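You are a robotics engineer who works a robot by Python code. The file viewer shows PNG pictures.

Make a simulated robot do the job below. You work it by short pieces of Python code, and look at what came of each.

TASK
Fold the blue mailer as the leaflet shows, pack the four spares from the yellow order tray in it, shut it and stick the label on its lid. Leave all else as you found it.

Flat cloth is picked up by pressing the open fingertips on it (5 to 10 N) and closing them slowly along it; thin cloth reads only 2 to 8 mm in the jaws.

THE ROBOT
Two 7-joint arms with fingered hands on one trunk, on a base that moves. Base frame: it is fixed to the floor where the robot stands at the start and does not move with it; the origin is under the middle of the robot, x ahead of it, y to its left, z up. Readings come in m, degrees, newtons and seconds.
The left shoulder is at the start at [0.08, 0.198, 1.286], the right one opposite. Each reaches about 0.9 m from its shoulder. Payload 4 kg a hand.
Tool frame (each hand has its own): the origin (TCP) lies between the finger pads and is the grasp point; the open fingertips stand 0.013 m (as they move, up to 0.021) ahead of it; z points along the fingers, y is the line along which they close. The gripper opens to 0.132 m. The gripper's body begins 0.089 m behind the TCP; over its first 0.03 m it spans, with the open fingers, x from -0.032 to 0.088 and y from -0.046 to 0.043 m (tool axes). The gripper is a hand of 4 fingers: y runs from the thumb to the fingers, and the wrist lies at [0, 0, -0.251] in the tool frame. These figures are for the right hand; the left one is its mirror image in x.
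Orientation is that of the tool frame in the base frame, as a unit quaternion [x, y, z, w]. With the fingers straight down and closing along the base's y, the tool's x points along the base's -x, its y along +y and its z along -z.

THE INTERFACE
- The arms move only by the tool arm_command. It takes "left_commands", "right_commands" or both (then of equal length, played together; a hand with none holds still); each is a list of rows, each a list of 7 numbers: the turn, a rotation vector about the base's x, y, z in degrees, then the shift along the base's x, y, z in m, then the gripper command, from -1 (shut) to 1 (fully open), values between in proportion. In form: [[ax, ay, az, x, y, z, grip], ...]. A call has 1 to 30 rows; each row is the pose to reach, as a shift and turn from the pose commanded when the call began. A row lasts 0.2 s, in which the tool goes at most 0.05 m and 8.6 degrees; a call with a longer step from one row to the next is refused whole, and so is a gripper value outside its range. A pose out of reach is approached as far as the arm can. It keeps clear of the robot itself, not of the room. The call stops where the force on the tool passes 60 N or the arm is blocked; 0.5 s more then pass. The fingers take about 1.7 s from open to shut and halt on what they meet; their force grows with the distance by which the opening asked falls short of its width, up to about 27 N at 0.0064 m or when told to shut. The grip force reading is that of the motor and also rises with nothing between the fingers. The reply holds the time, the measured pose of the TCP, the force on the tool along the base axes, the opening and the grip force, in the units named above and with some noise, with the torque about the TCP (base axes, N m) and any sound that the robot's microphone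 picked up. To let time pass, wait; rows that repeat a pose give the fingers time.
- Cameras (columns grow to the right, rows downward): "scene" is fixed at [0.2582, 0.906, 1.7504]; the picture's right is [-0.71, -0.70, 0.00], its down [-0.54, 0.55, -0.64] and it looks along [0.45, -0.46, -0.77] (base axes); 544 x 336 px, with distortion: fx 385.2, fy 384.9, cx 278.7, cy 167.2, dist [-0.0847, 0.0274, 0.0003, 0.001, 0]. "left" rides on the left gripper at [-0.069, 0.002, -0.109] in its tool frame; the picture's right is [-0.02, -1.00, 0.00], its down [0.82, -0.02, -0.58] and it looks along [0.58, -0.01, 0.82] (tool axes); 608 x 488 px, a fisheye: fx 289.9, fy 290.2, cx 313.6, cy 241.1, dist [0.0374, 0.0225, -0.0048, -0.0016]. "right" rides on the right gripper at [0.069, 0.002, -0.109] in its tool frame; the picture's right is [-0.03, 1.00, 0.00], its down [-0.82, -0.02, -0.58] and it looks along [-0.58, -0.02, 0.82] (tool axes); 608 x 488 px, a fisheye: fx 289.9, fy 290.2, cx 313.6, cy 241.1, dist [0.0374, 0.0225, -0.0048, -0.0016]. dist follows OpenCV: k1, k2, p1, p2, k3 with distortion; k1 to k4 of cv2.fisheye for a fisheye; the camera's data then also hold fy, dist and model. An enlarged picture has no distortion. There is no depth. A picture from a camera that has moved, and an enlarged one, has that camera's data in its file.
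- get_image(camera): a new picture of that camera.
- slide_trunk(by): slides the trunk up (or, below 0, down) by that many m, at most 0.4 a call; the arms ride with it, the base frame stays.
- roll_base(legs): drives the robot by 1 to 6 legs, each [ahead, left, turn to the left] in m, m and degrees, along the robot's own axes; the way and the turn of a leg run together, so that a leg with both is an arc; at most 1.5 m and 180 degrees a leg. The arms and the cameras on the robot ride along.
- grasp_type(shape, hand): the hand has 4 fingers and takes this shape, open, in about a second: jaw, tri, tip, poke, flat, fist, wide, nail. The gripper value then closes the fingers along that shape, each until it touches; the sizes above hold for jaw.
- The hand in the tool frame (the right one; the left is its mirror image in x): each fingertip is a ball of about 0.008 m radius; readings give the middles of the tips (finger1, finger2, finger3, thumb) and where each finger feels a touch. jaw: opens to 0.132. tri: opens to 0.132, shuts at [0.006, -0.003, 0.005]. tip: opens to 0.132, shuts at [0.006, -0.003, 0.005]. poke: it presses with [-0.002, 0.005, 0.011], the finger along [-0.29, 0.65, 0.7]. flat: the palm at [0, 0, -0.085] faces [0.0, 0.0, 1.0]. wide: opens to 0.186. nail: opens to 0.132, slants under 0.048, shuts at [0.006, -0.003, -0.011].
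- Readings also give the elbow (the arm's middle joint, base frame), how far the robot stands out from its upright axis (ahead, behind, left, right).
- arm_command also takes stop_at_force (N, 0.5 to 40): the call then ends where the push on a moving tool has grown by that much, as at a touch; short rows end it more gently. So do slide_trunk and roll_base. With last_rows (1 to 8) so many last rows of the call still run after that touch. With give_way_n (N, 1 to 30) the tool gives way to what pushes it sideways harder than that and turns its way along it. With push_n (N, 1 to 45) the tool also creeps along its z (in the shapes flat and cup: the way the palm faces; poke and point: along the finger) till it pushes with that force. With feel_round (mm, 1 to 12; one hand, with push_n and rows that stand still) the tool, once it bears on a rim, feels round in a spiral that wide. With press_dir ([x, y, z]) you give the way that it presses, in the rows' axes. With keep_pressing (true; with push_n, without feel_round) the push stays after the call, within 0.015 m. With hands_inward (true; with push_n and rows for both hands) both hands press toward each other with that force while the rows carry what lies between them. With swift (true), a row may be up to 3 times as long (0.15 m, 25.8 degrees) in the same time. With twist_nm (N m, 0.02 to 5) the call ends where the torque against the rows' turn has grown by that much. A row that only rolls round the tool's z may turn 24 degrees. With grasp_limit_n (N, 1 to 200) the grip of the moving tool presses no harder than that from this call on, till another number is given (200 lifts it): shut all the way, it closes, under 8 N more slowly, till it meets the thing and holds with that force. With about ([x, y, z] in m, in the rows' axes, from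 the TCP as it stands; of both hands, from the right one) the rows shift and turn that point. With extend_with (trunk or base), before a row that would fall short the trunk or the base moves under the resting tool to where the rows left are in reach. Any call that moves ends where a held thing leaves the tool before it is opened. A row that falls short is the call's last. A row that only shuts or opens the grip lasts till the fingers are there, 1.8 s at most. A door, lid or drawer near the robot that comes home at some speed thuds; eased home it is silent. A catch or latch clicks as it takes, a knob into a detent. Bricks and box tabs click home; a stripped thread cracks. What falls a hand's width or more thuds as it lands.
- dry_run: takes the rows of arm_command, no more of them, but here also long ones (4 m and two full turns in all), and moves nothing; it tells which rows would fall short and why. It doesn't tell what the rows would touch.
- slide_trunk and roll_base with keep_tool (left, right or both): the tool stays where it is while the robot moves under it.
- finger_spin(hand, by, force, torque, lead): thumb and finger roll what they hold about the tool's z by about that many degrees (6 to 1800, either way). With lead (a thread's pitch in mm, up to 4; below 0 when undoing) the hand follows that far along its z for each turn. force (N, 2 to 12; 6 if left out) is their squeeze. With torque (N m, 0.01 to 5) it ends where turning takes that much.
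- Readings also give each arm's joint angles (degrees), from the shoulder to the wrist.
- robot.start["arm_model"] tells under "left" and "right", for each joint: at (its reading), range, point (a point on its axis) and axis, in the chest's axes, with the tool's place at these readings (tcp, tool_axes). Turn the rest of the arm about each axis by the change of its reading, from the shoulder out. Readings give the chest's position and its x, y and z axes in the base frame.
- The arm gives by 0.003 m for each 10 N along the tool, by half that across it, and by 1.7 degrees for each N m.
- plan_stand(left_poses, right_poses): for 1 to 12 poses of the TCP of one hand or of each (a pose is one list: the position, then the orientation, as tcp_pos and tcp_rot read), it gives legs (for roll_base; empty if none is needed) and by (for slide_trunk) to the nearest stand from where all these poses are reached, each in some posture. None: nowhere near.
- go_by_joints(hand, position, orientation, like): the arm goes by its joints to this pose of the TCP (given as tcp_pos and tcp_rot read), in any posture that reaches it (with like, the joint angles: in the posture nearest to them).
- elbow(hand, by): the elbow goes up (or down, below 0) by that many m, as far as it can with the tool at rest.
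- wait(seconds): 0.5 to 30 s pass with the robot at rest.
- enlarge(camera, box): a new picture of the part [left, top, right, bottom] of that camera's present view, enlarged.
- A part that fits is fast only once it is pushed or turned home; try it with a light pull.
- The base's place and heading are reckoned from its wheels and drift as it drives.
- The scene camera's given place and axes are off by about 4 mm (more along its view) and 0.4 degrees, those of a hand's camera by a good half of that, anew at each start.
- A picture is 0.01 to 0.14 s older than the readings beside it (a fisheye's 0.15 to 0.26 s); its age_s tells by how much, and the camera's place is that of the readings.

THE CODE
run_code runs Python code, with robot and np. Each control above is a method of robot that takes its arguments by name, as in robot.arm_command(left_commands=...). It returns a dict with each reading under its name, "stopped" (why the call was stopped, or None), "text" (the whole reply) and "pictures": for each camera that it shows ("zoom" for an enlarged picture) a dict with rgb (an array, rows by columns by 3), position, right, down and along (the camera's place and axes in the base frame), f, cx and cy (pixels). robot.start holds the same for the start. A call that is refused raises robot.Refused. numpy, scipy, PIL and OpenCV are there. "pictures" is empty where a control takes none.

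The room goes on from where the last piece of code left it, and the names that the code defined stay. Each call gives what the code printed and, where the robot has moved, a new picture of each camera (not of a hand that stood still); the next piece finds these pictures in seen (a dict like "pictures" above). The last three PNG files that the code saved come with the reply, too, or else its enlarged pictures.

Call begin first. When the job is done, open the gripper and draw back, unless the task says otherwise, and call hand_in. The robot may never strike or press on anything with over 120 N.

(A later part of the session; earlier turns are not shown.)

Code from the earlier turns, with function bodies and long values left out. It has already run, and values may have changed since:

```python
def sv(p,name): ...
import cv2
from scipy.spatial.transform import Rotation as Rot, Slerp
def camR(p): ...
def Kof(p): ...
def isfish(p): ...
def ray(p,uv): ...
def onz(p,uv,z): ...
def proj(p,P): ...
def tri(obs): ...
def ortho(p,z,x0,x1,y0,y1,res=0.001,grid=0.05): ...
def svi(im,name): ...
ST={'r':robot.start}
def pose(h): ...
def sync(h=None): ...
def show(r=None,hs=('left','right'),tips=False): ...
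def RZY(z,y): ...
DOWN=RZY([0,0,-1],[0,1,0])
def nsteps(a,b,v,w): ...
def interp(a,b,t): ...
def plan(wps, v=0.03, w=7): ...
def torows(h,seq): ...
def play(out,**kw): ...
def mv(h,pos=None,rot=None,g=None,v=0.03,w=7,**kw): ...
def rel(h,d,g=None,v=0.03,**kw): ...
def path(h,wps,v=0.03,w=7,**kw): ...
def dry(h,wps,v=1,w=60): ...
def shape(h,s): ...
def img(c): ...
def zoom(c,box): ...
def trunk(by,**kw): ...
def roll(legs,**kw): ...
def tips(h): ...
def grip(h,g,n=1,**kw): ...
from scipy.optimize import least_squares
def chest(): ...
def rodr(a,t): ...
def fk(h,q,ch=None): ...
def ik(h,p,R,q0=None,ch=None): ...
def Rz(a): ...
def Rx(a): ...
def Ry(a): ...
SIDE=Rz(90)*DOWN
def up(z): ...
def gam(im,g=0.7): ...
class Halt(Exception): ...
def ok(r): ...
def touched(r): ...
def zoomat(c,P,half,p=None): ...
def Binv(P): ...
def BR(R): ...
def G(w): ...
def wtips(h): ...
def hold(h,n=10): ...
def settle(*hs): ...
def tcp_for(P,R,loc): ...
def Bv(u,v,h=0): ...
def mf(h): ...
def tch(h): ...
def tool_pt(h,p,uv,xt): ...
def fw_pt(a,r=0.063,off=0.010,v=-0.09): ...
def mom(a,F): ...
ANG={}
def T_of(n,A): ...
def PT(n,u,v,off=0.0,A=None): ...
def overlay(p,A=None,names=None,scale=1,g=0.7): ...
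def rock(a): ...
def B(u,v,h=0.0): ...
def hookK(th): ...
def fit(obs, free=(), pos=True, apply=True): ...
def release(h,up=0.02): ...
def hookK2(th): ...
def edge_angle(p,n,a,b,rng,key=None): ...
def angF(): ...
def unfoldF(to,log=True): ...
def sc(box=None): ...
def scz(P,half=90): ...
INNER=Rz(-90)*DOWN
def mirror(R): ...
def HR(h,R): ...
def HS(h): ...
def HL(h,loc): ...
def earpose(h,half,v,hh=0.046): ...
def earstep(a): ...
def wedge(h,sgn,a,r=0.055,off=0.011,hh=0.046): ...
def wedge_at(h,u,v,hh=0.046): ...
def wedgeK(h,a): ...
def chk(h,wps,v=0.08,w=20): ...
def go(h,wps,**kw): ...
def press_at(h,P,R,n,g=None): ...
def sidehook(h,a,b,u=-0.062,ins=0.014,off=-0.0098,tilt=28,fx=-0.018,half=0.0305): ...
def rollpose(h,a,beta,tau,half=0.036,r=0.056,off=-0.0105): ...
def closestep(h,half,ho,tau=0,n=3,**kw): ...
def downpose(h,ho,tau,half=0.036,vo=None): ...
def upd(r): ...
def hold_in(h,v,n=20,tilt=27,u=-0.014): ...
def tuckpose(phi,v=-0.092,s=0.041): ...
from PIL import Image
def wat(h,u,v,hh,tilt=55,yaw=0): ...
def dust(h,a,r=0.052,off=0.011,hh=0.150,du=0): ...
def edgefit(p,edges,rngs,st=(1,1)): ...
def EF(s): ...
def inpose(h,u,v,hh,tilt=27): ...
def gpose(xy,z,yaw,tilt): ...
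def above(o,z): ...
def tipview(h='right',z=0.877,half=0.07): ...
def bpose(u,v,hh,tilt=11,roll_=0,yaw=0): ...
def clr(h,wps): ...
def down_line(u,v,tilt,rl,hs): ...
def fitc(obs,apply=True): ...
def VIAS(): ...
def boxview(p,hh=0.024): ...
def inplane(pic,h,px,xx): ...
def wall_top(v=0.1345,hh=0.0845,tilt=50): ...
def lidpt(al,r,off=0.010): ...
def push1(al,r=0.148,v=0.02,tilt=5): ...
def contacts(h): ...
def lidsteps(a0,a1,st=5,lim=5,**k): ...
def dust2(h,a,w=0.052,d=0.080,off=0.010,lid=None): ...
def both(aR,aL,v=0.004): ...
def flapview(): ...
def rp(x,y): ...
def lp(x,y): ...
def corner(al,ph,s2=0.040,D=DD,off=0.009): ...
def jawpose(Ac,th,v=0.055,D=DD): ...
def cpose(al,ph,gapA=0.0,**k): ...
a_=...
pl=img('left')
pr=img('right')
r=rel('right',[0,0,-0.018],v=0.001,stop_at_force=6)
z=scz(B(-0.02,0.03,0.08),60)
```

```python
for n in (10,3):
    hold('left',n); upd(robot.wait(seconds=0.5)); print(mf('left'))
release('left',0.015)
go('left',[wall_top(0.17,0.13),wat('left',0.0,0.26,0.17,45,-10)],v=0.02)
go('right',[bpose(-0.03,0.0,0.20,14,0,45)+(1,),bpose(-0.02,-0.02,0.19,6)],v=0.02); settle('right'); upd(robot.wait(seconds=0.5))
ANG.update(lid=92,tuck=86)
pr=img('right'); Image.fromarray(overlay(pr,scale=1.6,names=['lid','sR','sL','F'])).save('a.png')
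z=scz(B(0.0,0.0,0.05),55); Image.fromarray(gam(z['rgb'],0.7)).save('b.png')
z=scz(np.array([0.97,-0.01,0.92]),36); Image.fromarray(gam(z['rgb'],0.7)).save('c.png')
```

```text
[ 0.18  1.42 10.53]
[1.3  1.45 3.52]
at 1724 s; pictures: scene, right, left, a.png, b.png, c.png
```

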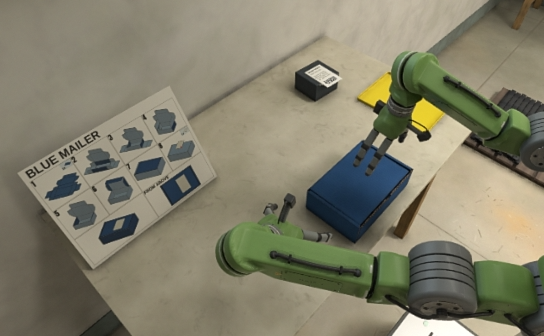

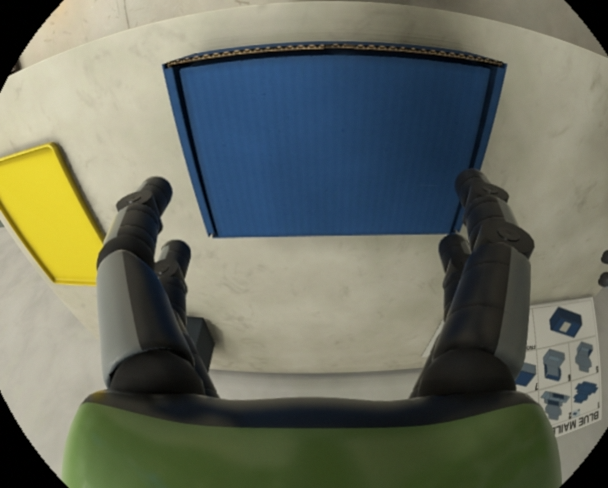

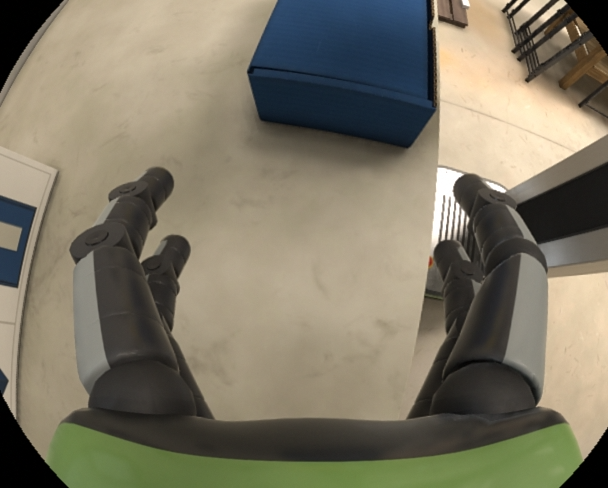

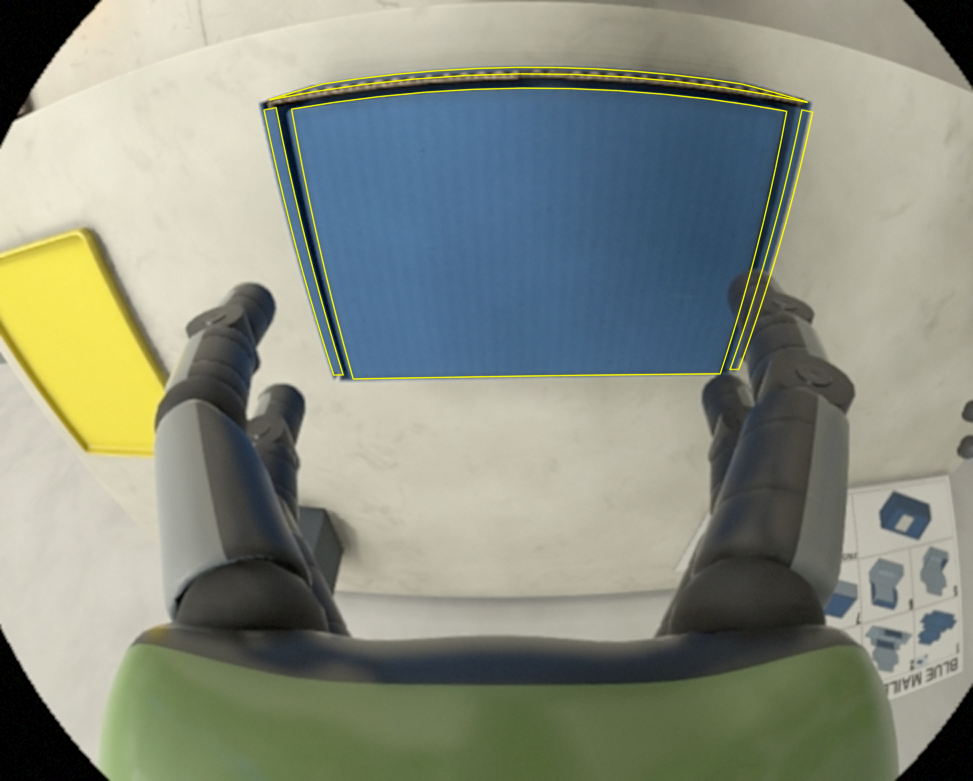

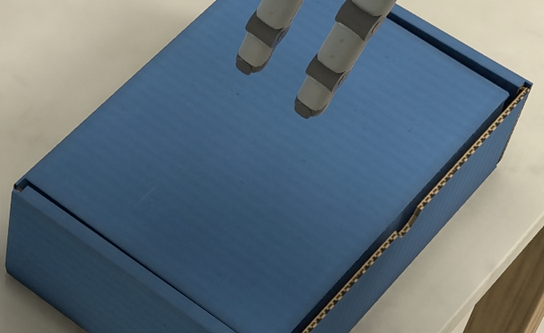

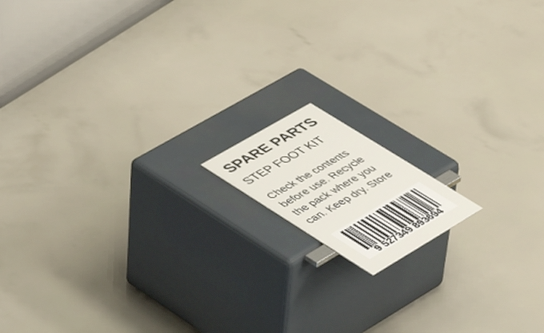

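```python
def hpose(P,pitch,yaw=0,flip=0):
    # closing axis in the vertical plane; flip 0: camera on the right (outer), 1: on the left
    R=Rz(yaw)*Ry(-(90-pitch))*(SIDE if not flip else INNER); return tcp_for(np.array(P,float),R,[0,0,0.005]),R
q0=ST['r']['right_joint angles']; c,C=chest(); b=ST['r']['robot x, y, heading']; print(q0,c,b)
for bx,by,dz in ((0.10,0.18,-0.10),(0.15,0.18,-0.10),(0.15,0.18,-0.2),(0.05,0.18,-0.2),(0.15,0.26,-0.15)):
    ch=(c+np.array([bx-b[0],by-b[1],dz]),C); print(bx,by,dz)
    for fl in (0,1):
        q=[0,-10,50,70,30,-110,-90 if not fl else 45]
        for pit in (60,35,10):
            q,e=ik('right',*hpose([0.90,-0.01,0.925],pit,0,fl),q0=q,ch=ch); P=fk('right',q,ch)[2]
            print('  ',fl,pit,q.round(0),round(e,1),P[3].round(2),P[5].round(2))
```

```text
[-23.6, -16.4, 94.8, 35.8, 50.7, -139.4, -15.3] [0.0468 0.282  1.3639] [0.0439, 0.2832, 0.0]
0.1 0.18 -0.1
   0 60 [  -1.   45.   21.   39.   25.  -88. -153.] 0.0 [ 0.47 -0.01  1.11] [ 0.77 -0.01  1.15]
   0 35 [  -1.   22.   22.   63.   15.  -62. -162.] 0.0 [ 0.39 -0.02  1.01] [ 0.69 -0.01  1.07]
   0 10 [  -1.   18.    9.   70.    1.  -19. -171.] 0.1 [ 0.34 -0.02  0.97] [ 0.65 -0.01  0.97]
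   1 60 [ -1.  44.  22.  37.  25. -88.  27.] 0.0 [ 0.47 -0.01  1.11] [ 0.77 -0.01  1.15]
   1 35 [ -1.  21.  24.  62.  15. -61.  18.] 0.0 [ 0.39 -0.02  1.02] [ 0.69 -0.01  1.07]
   1 10 [ -1.  15.  15.  66.   0. -18.   9.] 0.0 [ 0.34 -0.02  0.97] [ 0.65 -0.01  0.97]
0.15 0.18 -0.1
   0 60 [  -1.   28.   33.   51.   30.  -98. -149.] 0.0 [ 0.48 -0.02  1.07] [ 0.77 -0.01  1.15]
   0 35 [  -1.    9.   31.   72.   17.  -67. -160.] 0.0 [ 0.39 -0.02  0.99] [ 0.69 -0.01  1.07]
   0 10 [  -1.    3.   21.   76.    2.  -22. -170.] 0.0 [ 0.34 -0.02  0.96] [ 0.65 -0.01  0.97]
   1 60 [ -1.  27.  35.  48.  29. -97.  31.] 0.0 [ 0.47 -0.02  1.07] [ 0.77 -0.01  1.15]
   1 35 [ -1.   8.  33.  70.  17. -66.  19.] 0.0 [ 0.39 -0.02  1.  ] [ 0.69 -0.01  1.07]
   1 10 [ -1.   2.  23.  74.   1. -22.   9.] 0.0 [ 0.34 -0.02  0.96] [ 0.65 -0.01  0.97]
0.15 0.18 -0.2
   0 60 [  -1.   34.   39.   50.   37. -114. -142.] 0.0 [ 0.5  -0.01  1.01] [ 0.77 -0.01  1.15]
   0 35 [  -1.   13.   37.   76.   23.  -84. -155.] 0.0 [ 0.42 -0.02  0.92] [ 0.69 -0.01  1.07]
   0 10 [  -1.    3.   27.   85.    9.  -41. -167.] 0.0 [ 0.36 -0.02  0.87] [ 0.65 -0.01  0.97]
   1 60 [  -1.   33.   42.   47.   36. -113.   38.] 0.0 [ 0.49 -0.01  1.02] [ 0.77 -0.01  1.15]
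   1 35 [ -1.  12.  41.  73.  23. -83.  25.] 0.0 [ 0.42 -0.02  0.93] [ 0.69 -0.01  1.07]
   1 10 [ -1.   2.  31.  83.   8. -41.  13.] 0.0 [ 0.36 -0.02  0.87] [ 0.65 -0.01  0.97]
0.05 0.18 -0.2
   0 60 [  -1.   75.    2.   25.   24.  -85. -154.] 0.0 [ 0.47 -0.01  1.12] [ 0.77 -0.01  1.15]
   0 35 [  -1.   42.   11.   63.   19.  -72. -159.] 0.0 [ 0.4  -0.01  0.97] [ 0.69 -0.01  1.07]
   0 10 [  -1.   31.    6.   72.    6.  -33. -169.] 0.0 [ 0.35 -0.02  0.91] [ 0.65 -0.01  0.97]
   1 60 [ -1.  75.   2.  24.  24. -85.  25.] 0.0 [ 0.47 -0.01  1.12] [ 0.77 -0.01  1.15]
   1 35 [ -1.  42.  12.  62.  19. -72.  21.] 0.0 [ 0.4  -0.01  0.97] [ 0.69 -0.01  1.07]
   1 10 [ -1.  30.   7.  71.   6. -33.  11.] 0.0 [ 0.35 -0.02  0.91] [ 0.65 -0.01  0.97]
0.15 0.26 -0.15
   0 60 [   8.   32.   35.   51.   37. -106. -153.] 0.0 [0.49 0.03 1.04] [ 0.77 -0.01  1.15]
   0 35 [   9.   12.   33.   74.   29.  -76. -167.] 0.0 [0.41 0.03 0.96] [ 0.69 -0.01  1.07]
   0 10 [   6.   21.  -12.  102.   12.  -38. -171.] 17.0 [0.35 0.05 0.9 ] [0.65 0.02 0.98]
   1 60 [   8.   31.   38.   48.   37. -105.   26.] 0.0 [0.49 0.03 1.04] [ 0.77 -0.01  1.15]
   1 35 [  9.  11.  36.  71.  29. -75.  12.] 0.0 [0.41 0.03 0.96] [ 0.69 -0.01  1.07]
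   1 10 [ 10.   3.  25.  79.  29. -33. -11.] 0.0 [0.35 0.04 0.92] [ 0.65 -0.01  0.97]
at 1724 s; pictures: none, as the robot has not moved
```

```python
wl=[wat('left',-0.01,0.31,0.23,35,-20)+(-1,),(np.array([0.54,0.69,1.08]),HR('left',Rz(-25)*Ry(-20)*Rz(-30)*DOWN)),(np.array([0.40,0.90,1.10]),HR('left',Rz(-55)*Ry(-27)*DOWN))]
go('left',wl,v=0.035,w=7)
go('right',[(np.array([0.62,0.17,1.08]),Ry(-20)*Rz(-30)*DOWN),(np.array([0.70,0.09,1.10]),Ry(-35)*Rz(-70)*DOWN)],v=0.03)
r=roll([[0.075,-0.10,0]]); upd(robot.wait(seconds=1.5)); sync(); print(ST['r']['robot x, y, heading'])
trunk(-0.08); upd(robot.wait(seconds=1.5)); sync(); show()
go('right',[(np.array([0.84,-0.03,1.03]),Ry(-35)*INNER)],v=0.025); settle('right'); upd(robot.wait(seconds=0.5)); Q1=img('right')
go('right',[(np.array([0.88,-0.08,1.01]),Ry(-35)*INNER)],v=0.025); settle('right'); upd(robot.wait(seconds=0.5)); Q2=img('right')
print(Q1['position'],Q2['position'])
Image.fromarray(cv2.resize(Q1['rgb'],None,fx=1.5,fy=1.5,interpolation=cv2.INTER_CUBIC)).save('a.png');Image.fromarray(cv2.resize(Q2['rgb'],None,fx=1.5,fy=1.5,interpolation=cv2.INTER_CUBIC)).save('b.png')
```

```text
[0.1162, 0.1828, -0.1]
t 1739.0 stopped: None
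  left [0.4753 0.8012 1.0187] z [ 0.25  0.38 -0.89] y [ 0.83 -0.55  0.  ] F [-0.7, -0.1, -0.5] w 0.0002 gf 26.9
  right [ 0.7731 -0.0115  1.0191] z [ 0.58 -0.   -0.82] y [0.77 0.34 0.54] F [0.3, 0.1, 0.3] w 0.1308 gf 0.1
  > left_mean force: [0.09, -0.22, 0.45]
  > right_mean force: [0.09, -0.05, 0.12]
  > stops so far: 4
[0.7813 0.0374 1.1227] [ 0.8169 -0.0084  1.0989]
at 1743 s; pictures: scene, right, left, a.png, b.png
```

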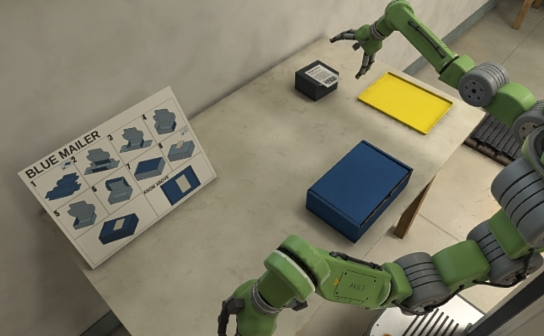

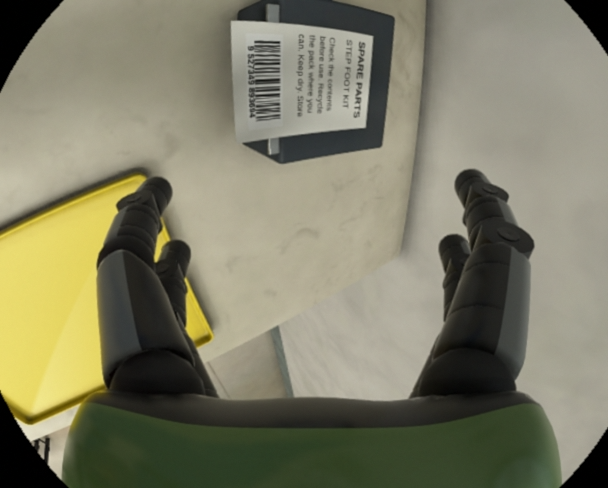

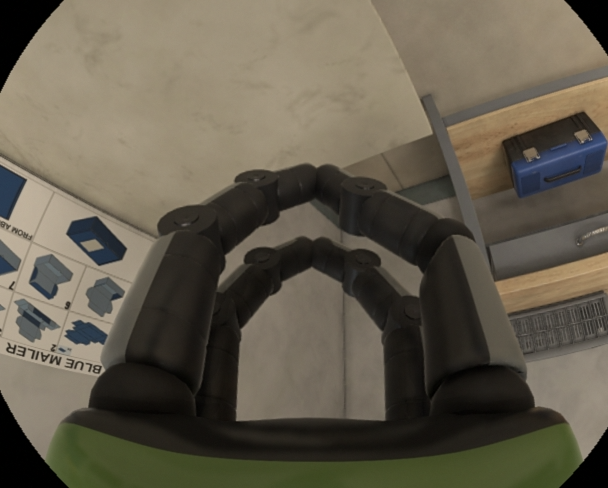

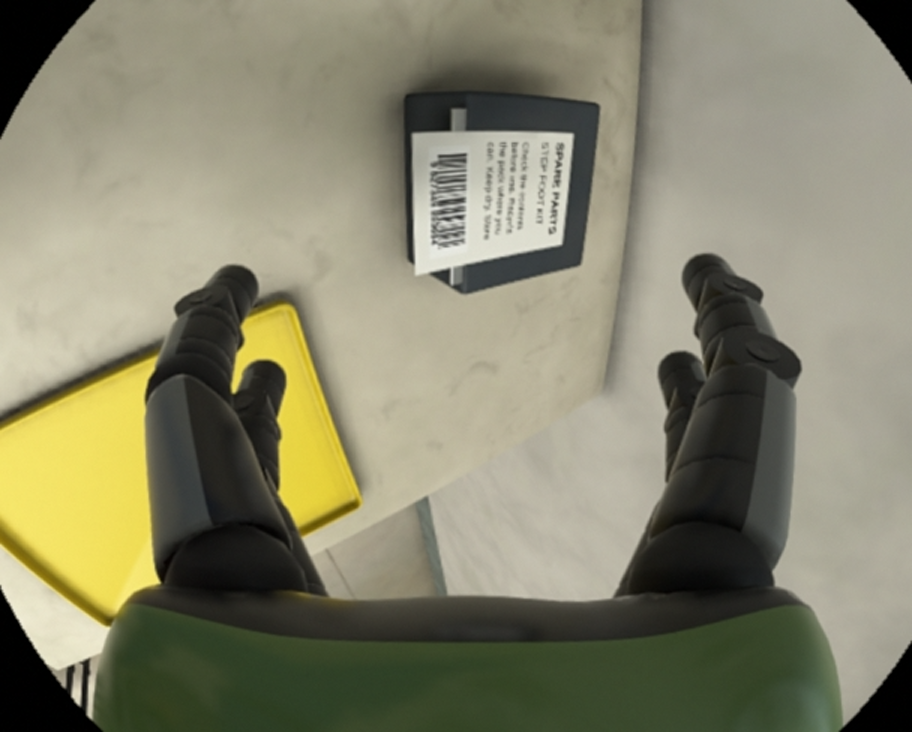

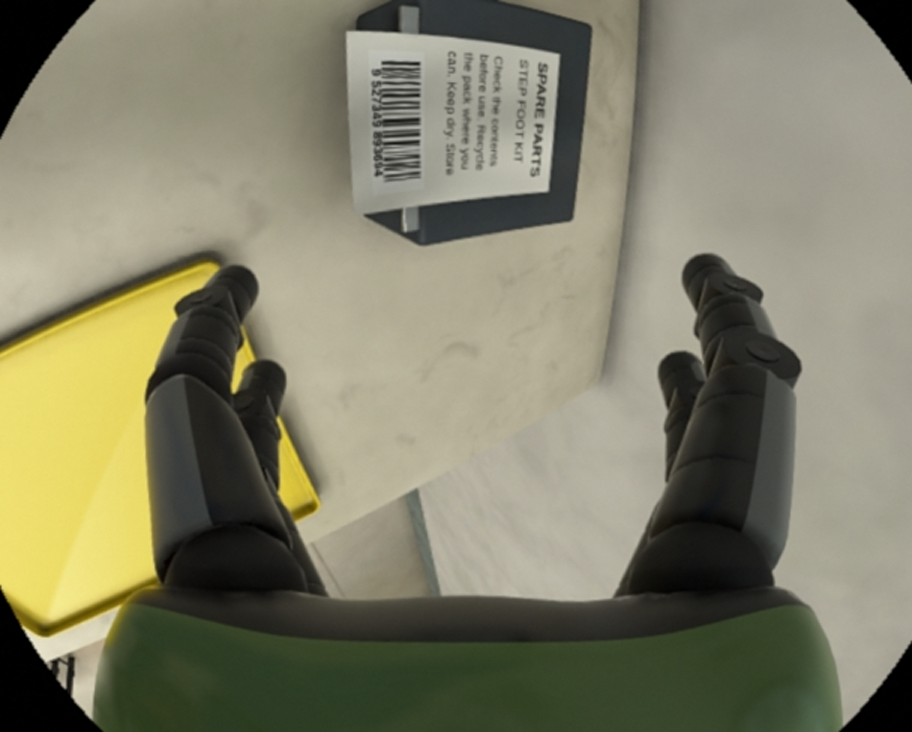

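```python
w=[hpose([0.83,-0.03,1.0],45,0,1)+(G(0.05),),hpose([0.82,-0.015,0.96],25,0,1),hpose([0.83,-0.012,0.94],10,0,1)]
clr('right',w); go('right',w,v=0.02,w=6); settle('right'); upd(robot.wait(seconds=0.5)); Q3=img('right'); print(Q3['position'])
Image.fromarray(cv2.resize(gam(Q3['rgb'],0.8)[20:330,160:470],None,fx=3,fy=3,interpolation=cv2.INTER_CUBIC)).save('a.png')
def S(p,s=1.5): return ((p[0]+0.5)/s-0.5,(p[1]+0.5)/s-0.5)
```

```text
[  2.  -5.  72.  47.  25. -82.  22.] 0.0 [0.208 0.31 ]
   [ -0. -20.  62.  62.  12. -46.  12.] 0.0 [0.2   0.255]
   [ -1. -17.  50.  61.   1. -15.   6.] 0.0 [0.201 0.247]
[0.7173 0.0558 0.963 ]
at 1747 s; pictures: scene, right, a.png
```

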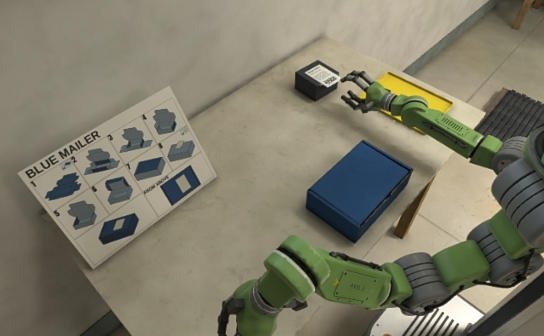

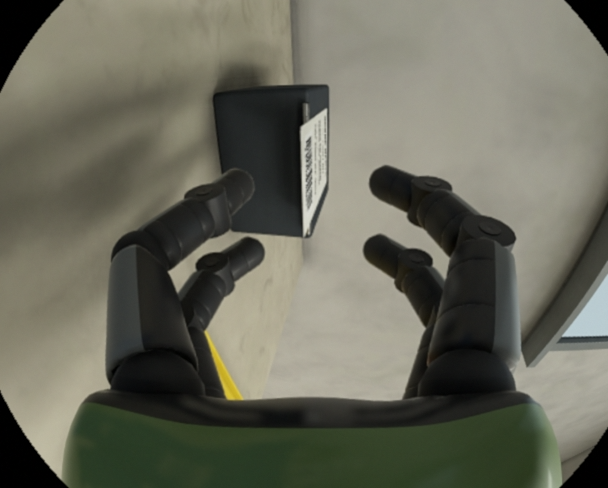

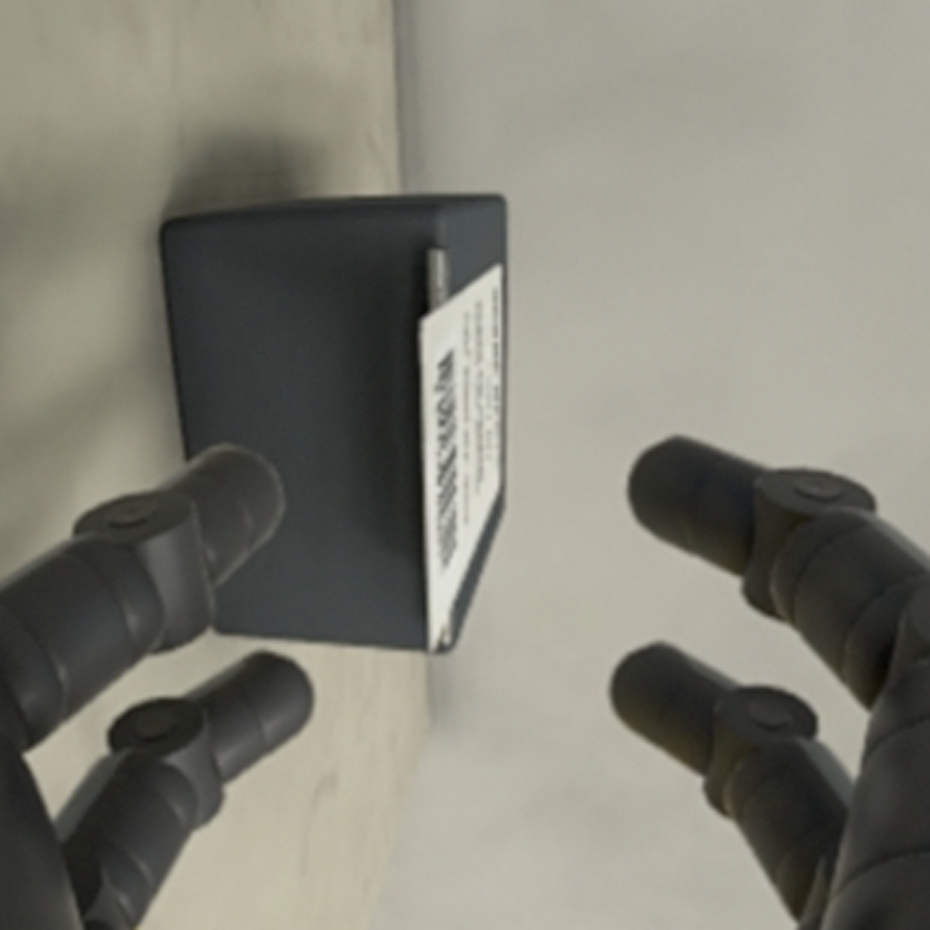

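```python
def T3(x,y): return (160+(x+0.5)/3-0.5,20+(y+0.5)/3-0.5)
NL=tri([(Q1,S((412,133))),(Q2,S((346,31))),(Q3,T3(420,320))]); NR=tri([(Q1,S((416,275))),(Q2,S((355,213))),(Q3,T3(429,652))])
FL=tri([(Q1,S((574,134))),(Q2,S((560,54))),(Q3,T3(501,263))]); FR=tri([(Q1,S((562,245))),(Q2,S((549,191))),(Q3,T3(501,492))])
BAR=tri([(Q1,S((451,109))),(Q2,S((400,7))),(Q3,T3(430,250))])
for n,v in zip('NL NR FL FR BAR'.split(),(NL,NR,FL,FR,BAR)): print(n,v[0].round(4),v[1])
zl=(NL[0][2]+NR[0][2])/2
Image.fromarray(ortho(Q2,zl,0.86,1.06,-0.09,0.07,0.00025,0.02)).save('a.png'); Image.fromarray(ortho(Q1,zl,0.86,1.06,-0.09,0.07,0.00025,0.02)).save('b.png')
```

```text
NL [0.8835 0.0179 0.9246] [0.001, 0.0008, 0.0002]
NR [ 0.8791 -0.0571  0.9243] [0.0008, 0.0005, 0.0005]
FL [0.9971 0.0107 0.9251] [0.0008, 0.0009, 0.0001]
FR [ 0.9908 -0.065   0.9258] [0.0014, 0.0002, 0.0015]
BAR [0.9084 0.028  0.9217] [0.0009, 0.0008, 0.0002]
at 1747 s; pictures: a.png, b.png
```

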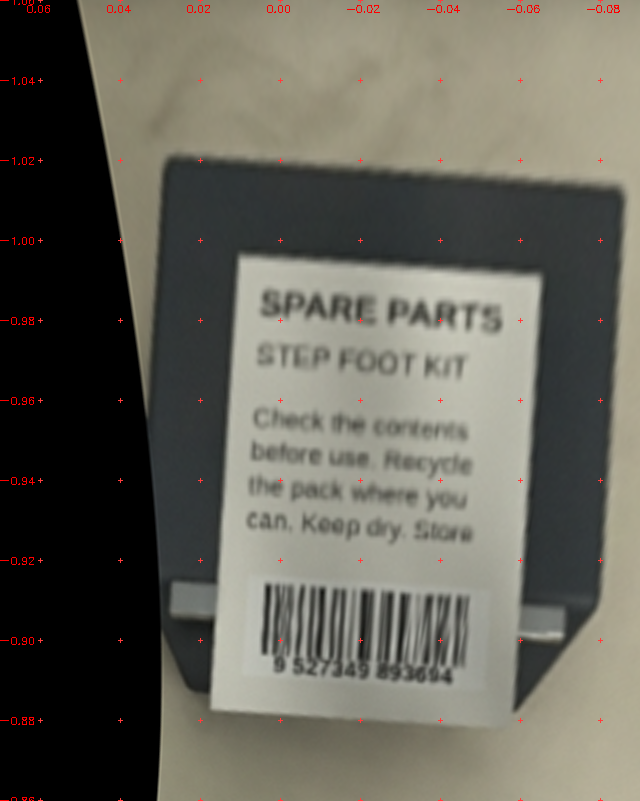

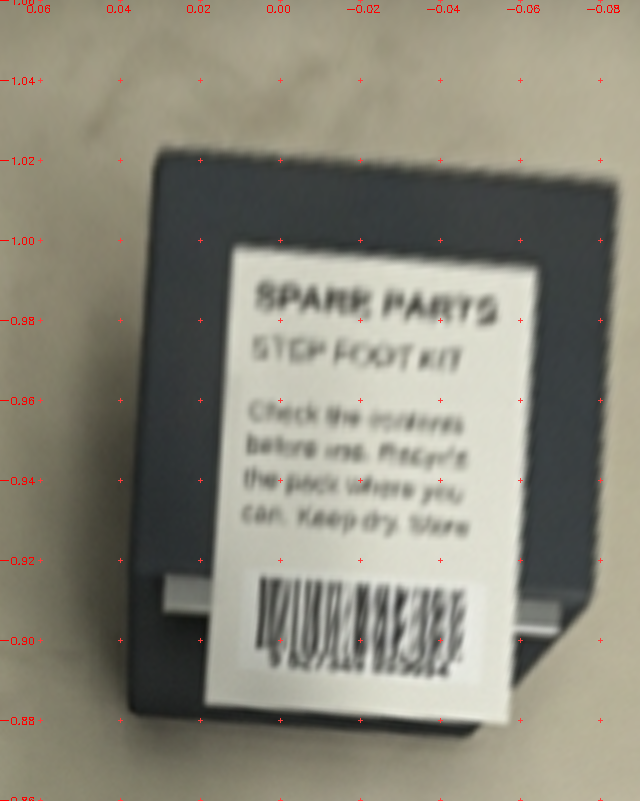

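```python
LY=-3.6; e_=Rz(LY).apply([1,0,0]); LN=np.array([0.881,-0.0197,0.9245])
w=[hpose(LN-0.03*e_+[0,0,0.003],8,LY,1)+(G(0.024),),hpose(LN-0.004*e_,8,LY,1)]
clr('right',w); go('right',w,v=0.008,w=3); settle('right')
r=path('right',[hpose(LN+0.010*e_,8,LY,1)],v=0.002,stop_at_force=3); print(r['stopped']); settle('right'); upd(robot.wait(seconds=0.5))
print(wtips('right').round(4),mf('right'),tch('right'))
z1=zoom('right',[230,120,400,290]); Image.fromarray(gam(z1['rgb'],0.7)).save('a.png')
z=scz(np.array([0.91,-0.02,0.92]),36); Image.fromarray(gam(z['rgb'],0.7)).save('b.png')
```

```text
[ -2.  -6.  33.  65. -25. -13.  32.] 0.0 [0.208 0.259]
   [ -2.   1.  29.  61. -28. -12.  34.] 0.0 [0.214 0.277]
None
[[ 0.8924 -0.0036  0.9462]
 [ 0.8907 -0.0381  0.9459]
 [ 0.8839 -0.0386  0.9081]
 [ 0.887  -0.0021  0.9076]] [-0.06 -0.1   0.06] None
at 1753 s; pictures: scene, right, a.png, b.png
```

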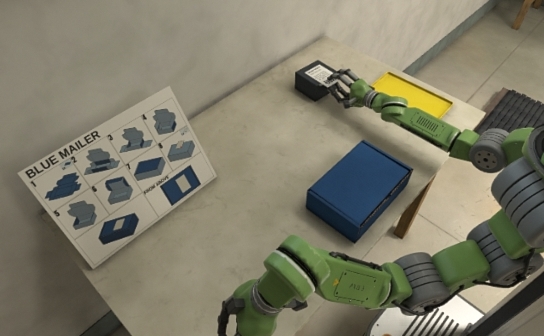

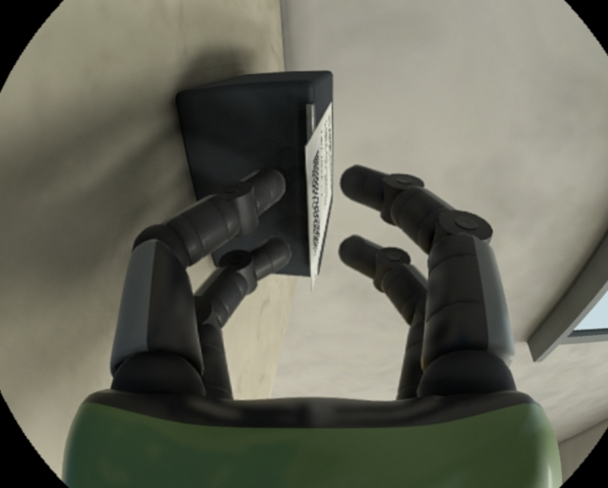

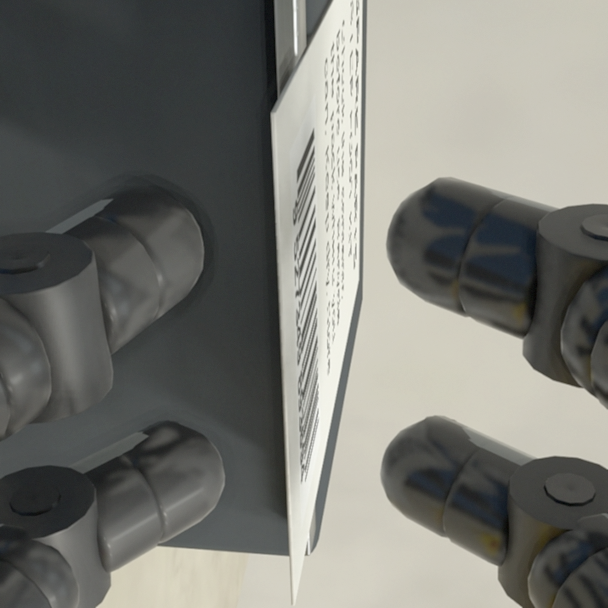

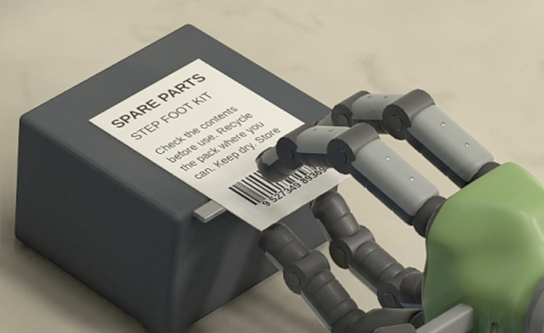

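```python
ok(rel('right',[0.002,0,-0.0012],v=0.001)); settle('right'); print(wtips('right').mean(0).round(4))
grip('right',-1,6,grasp_limit_n=16); settle('right'); print(ST['r']['right_grip_width'],ST['r']['right_gripper_force'],tch('right'),mf('right'),ST['r']['right_moment'])
z1=zoom('right',[200,60,420,290]); Image.fromarray(gam(z1['rgb'],0.7)).save('a.png')
for k in range(3):
    r=rel('right',-0.002*e_+[0,0,0.0005],v=0.001); settle('right'); print(r['stopped'],mf('right'),ST['r']['right_grip_width'],[t is not None for t in (tch('right') or [])])
z=scz(np.array([0.93,-0.02,0.92]),36); Image.fromarray(gam(z['rgb'],0.7)).save('b.png')
z1=zoom('right',[200,60,420,290]); Image.fromarray(gam(z1['rgb'],0.7)).save('c.png')
```

```text
[ 0.8931 -0.0206  0.9229]
0.0 15.7 [[0.0178, -0.0001, 0.0057], [-0.0178, 0.0021, 0.0052], [-0.0184, 0.002, 0.0032], [0.0187, 0.0012, 0.0039]] [ 1.35 -0.56  1.34] [0.02, -0.08, 0.06]
None [ 0.16 -0.12  0.8 ] 0.0 [True, True, True, True]
None [ 0.06 -0.2   0.47] 0.0 [True, True, True, True]
None [-0.03 -0.15  0.78] 0.0 [True, True, True, True]
at 1761 s; pictures: scene, right, a.png, b.png, c.png
```

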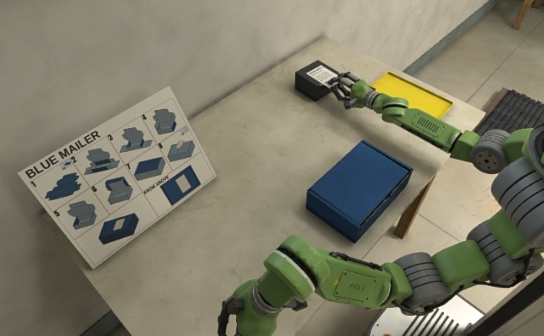

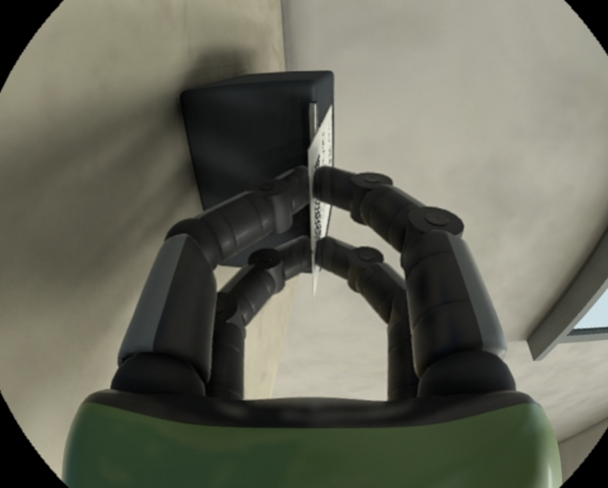

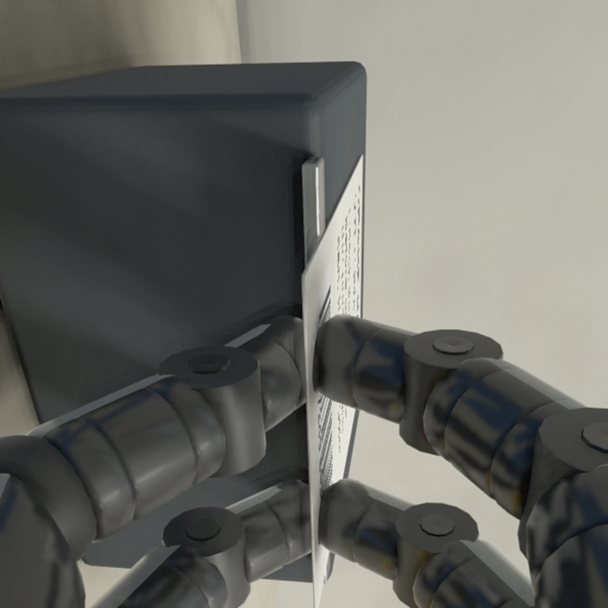

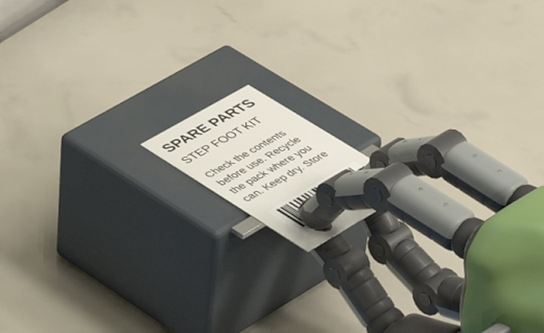

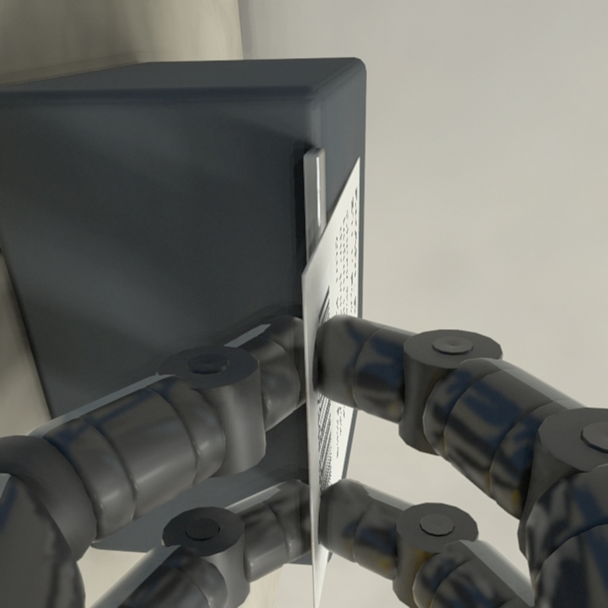

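```python
r=rel('right',-0.03*e_+[0,0,0.008],v=0.004,stop_at_force=6); print(r['stopped']); settle('right'); print(mf('right'))
z=scz(np.array([0.90,-0.02,0.93]),40); Image.fromarray(gam(z['rgb'],0.7)).save('a.png')
r=rel('right',-0.04*e_+[0,0,0.04],v=0.005,stop_at_force=6); print(r['stopped']); settle('right'); print(mf('right'),tch('right')); upd(robot.wait(seconds=1))
z=scz(np.array([0.88,-0.02,0.95]),40); Image.fromarray(gam(z['rgb'],0.7)).save('b.png')
z1=zoom('right',[200,60,420,290]); Image.fromarray(gam(z1['rgb'],0.7)).save('c.png')
```

```text
None
[-0.35 -0.05  0.19]
None
[-0.04 -0.05  0.15] [[0.0179, 0.0005, 0.0051], [-0.0172, 0.0008, 0.0042], [-0.0177, 0.001, 0.0043], [0.018, 0.0016, 0.0039]]
at 1768 s; pictures: scene, right, a.png, b.png, c.png
```

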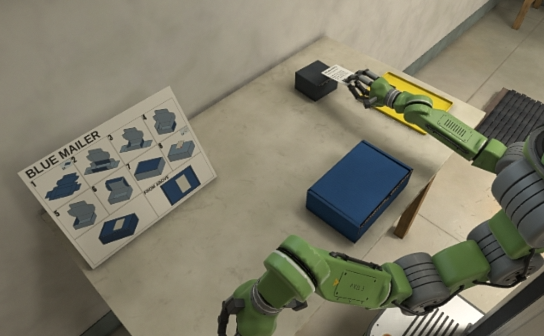

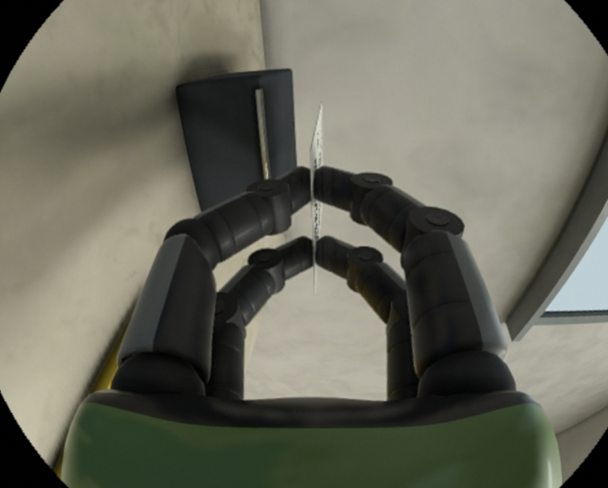

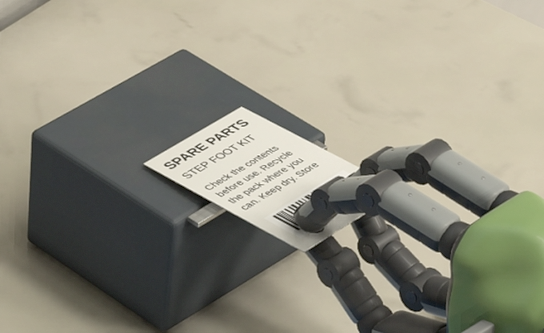

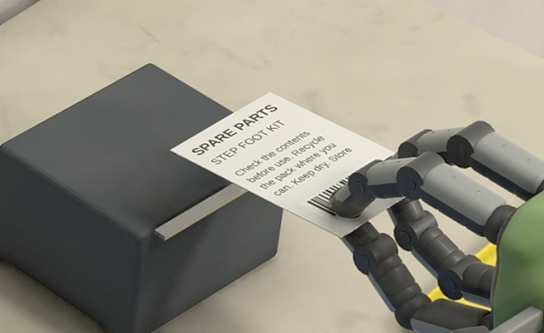

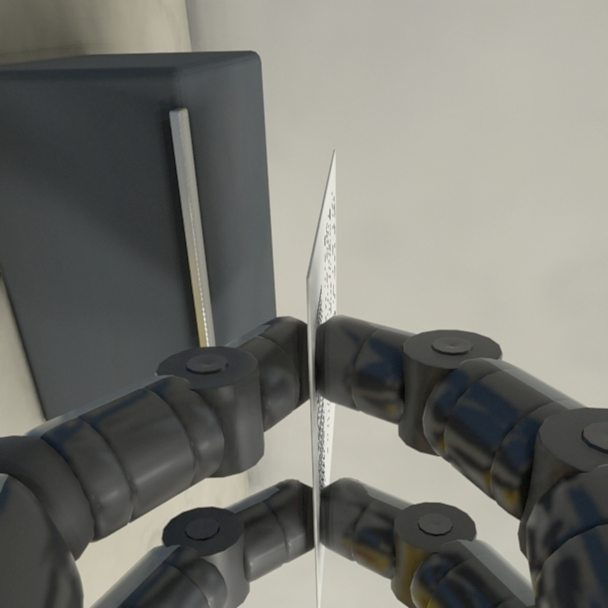

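```python
zl_=sc([85,145,215,255]); Image.fromarray(zl_['rgb']).save('a.png')
pl=img('left'); zz=zoom('left',[0,130,170,370]); Image.fromarray(np.rot90(gam(zz['rgb'],0.8),2)).save('b.png')
pr=img('right'); z1=zoom('right',[250,80,390,320]); Image.fromarray(gam(z1['rgb'],0.7)).save('c.png'); print(z1['rgb'].shape)
zs=scz(np.array([0.88,-0.02,0.95]),40); LP=pose('right')
```

```text
(608, 608, 3)
at 1768 s; pictures: a.png, b.png, c.png
```

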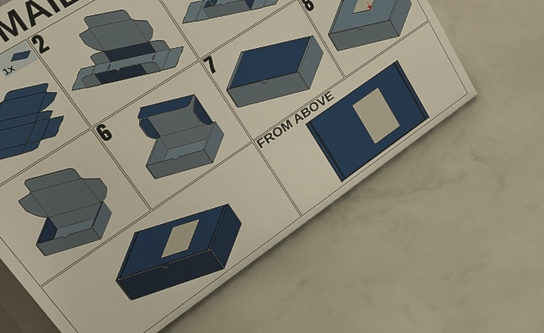

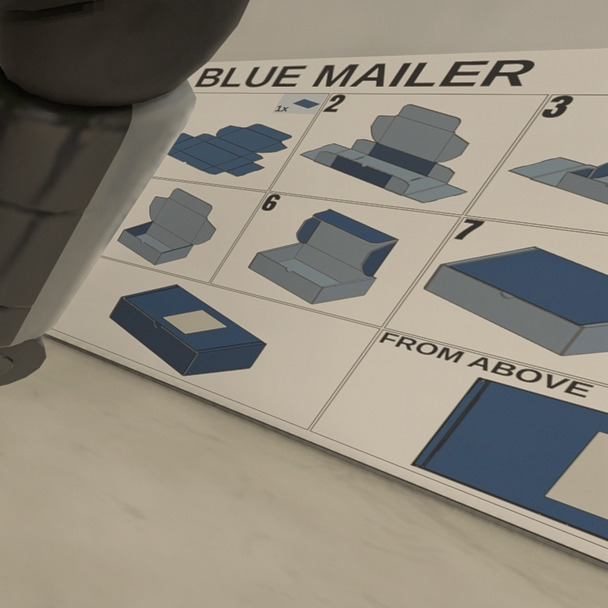

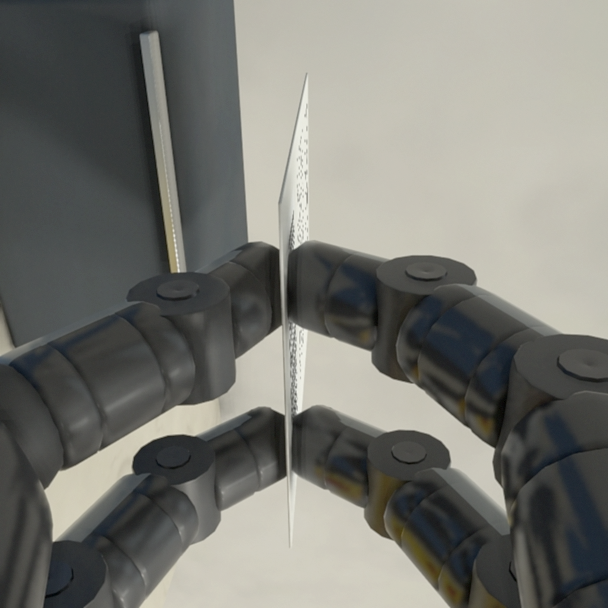

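```python
def lab_corners(x,P=None):
    x0,y0,z0,pit,yaw=x; Rl=Rot.from_euler('xy',[-pit,yaw],degrees=True)
    loc=np.array([x0,y0,z0])/1000+Rl.apply([[0.038,0,0],[-0.038,0,0],[0.038,0,0.114],[-0.038,0,0.114]])
    return loc if P is None else P[0]+P[1].apply(loc)
def f(x):
    Cn=lab_corners(x,LP); uv=proj(z1,Cn)
    return np.r_[uv[0]-[279.5,204],uv[1]-[290,547],uv[2]-[307,73],(x[0]-0)*1.5,(x[2]+7)*1.0,x[4]*3]
s=least_squares(f,[0,0,-7,3,0]); LAB=s.x; print(LAB.round(2),f(LAB).round(1)); print(lab_corners(LAB).round(4))
def labpose(beta=15.5,dz=0.0,du=0.0,dv=0.0,yaw=0):
    R=BR(Rz(yaw)*Ry(-(90-(beta+LAB[3])))*INNER); far=lab_corners(LAB)[2:].mean(0)
    return tcp_for(B(0.057+du,-0.020+dv,0.0765+dz),R,far),R
def lhold(hh=0.09,u=0.046,v=-0.020):
    R=HR('left',Rz(-15)*Rx(40)*INNER); return tcp_for(B(u,v,hh),R,HL('left',[-0.018,0,0.005])),R
c,C=chest(); b=ST['r']['robot x, y, heading']
for bx,by,dz in ((-0.05,0.30,0),(-0.10,0.30,0),(-0.05,0.38,0),(-0.10,0.38,0),(-0.05,0.22,0),(-0.10,0.22,0)):
    ch=(c+np.array([bx-b[0],by-b[1],dz]),C); print(bx,by,dz)
    for h,(p,R),q0 in (('right',labpose(),[-20,-20,50,80,0,-40,10]),('right',labpose(dz=0.05,du=-0.04),[-20,-20,50,80,0,-40,10]),('left',lhold(),[10,0,60,40,80,-120,30]),('left',lhold(0.14,v=0.04),[10,0,60,40,80,-120,30])):
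        q,e=ik(h,p,R,q0=q0,ch=ch); P=fk(h,q,ch)[2]; print('  ',h,q.round(0),round(e,1),np.linalg.norm(P[2:4,:2]-ch[0][:2],axis=1).round(3),P[3].round(2))
```

```text
[-0.71 -0.51 -6.14  3.63  0.62] [-0.3 -0.8  0.4  0.7  0.   0.4 -1.1  0.9  1.9]
[[ 0.0373 -0.0005 -0.0066]
 [-0.0387 -0.0005 -0.0057]
 [ 0.0385  0.0067  0.1072]
 [-0.0375  0.0067  0.108 ]]
-0.05 0.3 0
   right [-31. -33.  43.  96. -26. -54.  55.] 0.0 [0.245 0.219] [0.01 0.09 0.99]
   right [-36. -40.  48. 106. -23. -64.  56.] 0.0 [0.261 0.23 ] [-0.01  0.07  1.  ]
   left [ -11.   21.   53.   30.   66. -101.   60.] 0.0 [0.23  0.341] [0.26 0.45 1.12]
   left [  -4.   19.   61.   29.   74. -112.   64.] 0.0 [0.234 0.353] [0.26 0.48 1.14]
-0.1 0.3 0
   right [-26. -25.  44.  87. -22. -50.  50.] 0.0 [0.23  0.213] [0.   0.11 0.99]
   right [-30. -33.  50.  97. -19. -60.  50.] 0.0 [0.244 0.214] [-0.02  0.1   1.  ]
   left [-10.  39.  35.  23.  65. -95.  54.] 0.0 [0.256 0.383] [0.26 0.45 1.15]
   left [  -4.   37.   44.   23.   71. -107.   58.] 0.0 [0.26  0.392] [0.25 0.48 1.16]
-0.05 0.38 0
   right [-15. -41.  47.  99. -11. -42.  33.] 0.0 [0.228 0.214] [-0.02  0.17  1.  ]
   right [-17. -49.  50. 111.  -9. -51.  35.] 0.0 [0.24  0.225] [-0.05  0.15  1.01]
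   left [-19.  28.  46.  27.  60. -93.  62.] 0.0 [0.229 0.335] [0.27 0.5  1.13]
   left [ -13.   23.   57.   29.   67. -105.   67.] 0.0 [0.231 0.342] [0.26 0.52 1.14]
-0.1 0.38 0
   right [-12. -32.  48.  89.  -7. -42.  29.] 0.0 [0.218 0.212] [-0.03  0.18  0.99]
   right [-14. -41.  53. 101.  -4. -51.  30.] 0.0 [0.227 0.212] [-0.05  0.17  1.  ]
   left [-17.  48.  25.  20.  59. -86.  55.] 0.0 [0.254 0.378] [0.27 0.49 1.16]
   left [-12.  41.  39.  22.  65. -99.  60.] 0.0 [0.255 0.381] [0.26 0.52 1.17]
-0.05 0.22 0
   right [-43. -23.  42.  88. -33. -64.  69.] 0.0 [0.245 0.206] [0.05 0.04 0.99]
   right [-48. -29.  48.  96. -29. -75.  69.] 0.0 [0.261 0.21 ] [0.04 0.03 0.99]
   left [  -2.   18.   56.   30.   72. -108.   57.] 0.0 [0.233 0.354] [0.25 0.41 1.11]
   left [   5.   19.   63.   27.   80. -119.   61.] 0.0 [0.24  0.371] [0.26 0.43 1.14]
-0.1 0.22 0
   right [-38. -15.  41.  80. -31. -59.  63.] 0.0 [0.229 0.205] [0.03 0.06 0.99]
   right [-42. -22.  48.  89. -27. -69.  63.] 0.0 [0.243 0.203] [0.01 0.05 1.  ]
   left [  -2.   36.   39.   23.   70. -102.   51.] 0.0 [0.262 0.395] [0.25 0.41 1.14]
   left [   4.   37.   45.   21.   76. -113.   55.] 0.0 [0.271 0.411] [0.25 0.44 1.16]
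at 1768 s; pictures: none, as the robot has not moved
```

```python
go('right',[hpose([0.80,-0.015,1.03],19,0,1)],v=0.015,w=4)
r=roll([[-0.196,0.10,0]]); print(r['stopped']); upd(robot.wait(seconds=1.5)); sync(); print(ST['r']['robot x, y, heading'],tch('right'))
w=[labpose(dz=0.075,du=0.05,dv=-0.08),labpose(dz=0.06,du=0.0)]
clr('right',w); go('right',w,v=0.015,w=4); settle('right'); upd(robot.wait(seconds=0.5))
pr=img('right'); Image.fromarray(overlay(pr,scale=1.5,names=['lid','sR','sL','F'])).save('a.png')
z=scz(B(0.0,0.0,0.08),60); Image.fromarray(overlay(z,names=['lid','sR','sL','F'])).save('b.png')
```

```text
None
[-0.0729, 0.2741, 0.1] [[0.0184, 0.0012, 0.0049], [-0.0173, 0.0003, 0.004], [-0.0176, 0.0005, 0.0044], [0.0178, 0.001, 0.0038]]
   [-15. -32.  64.  81.  -5. -51.  32.] 0.0 [0.222 0.219]
   [-32. -34.  60.  86. -22. -59.  53.] 0.0 [0.248 0.212]
at 1777 s; pictures: scene, right, left, a.png, b.png
```

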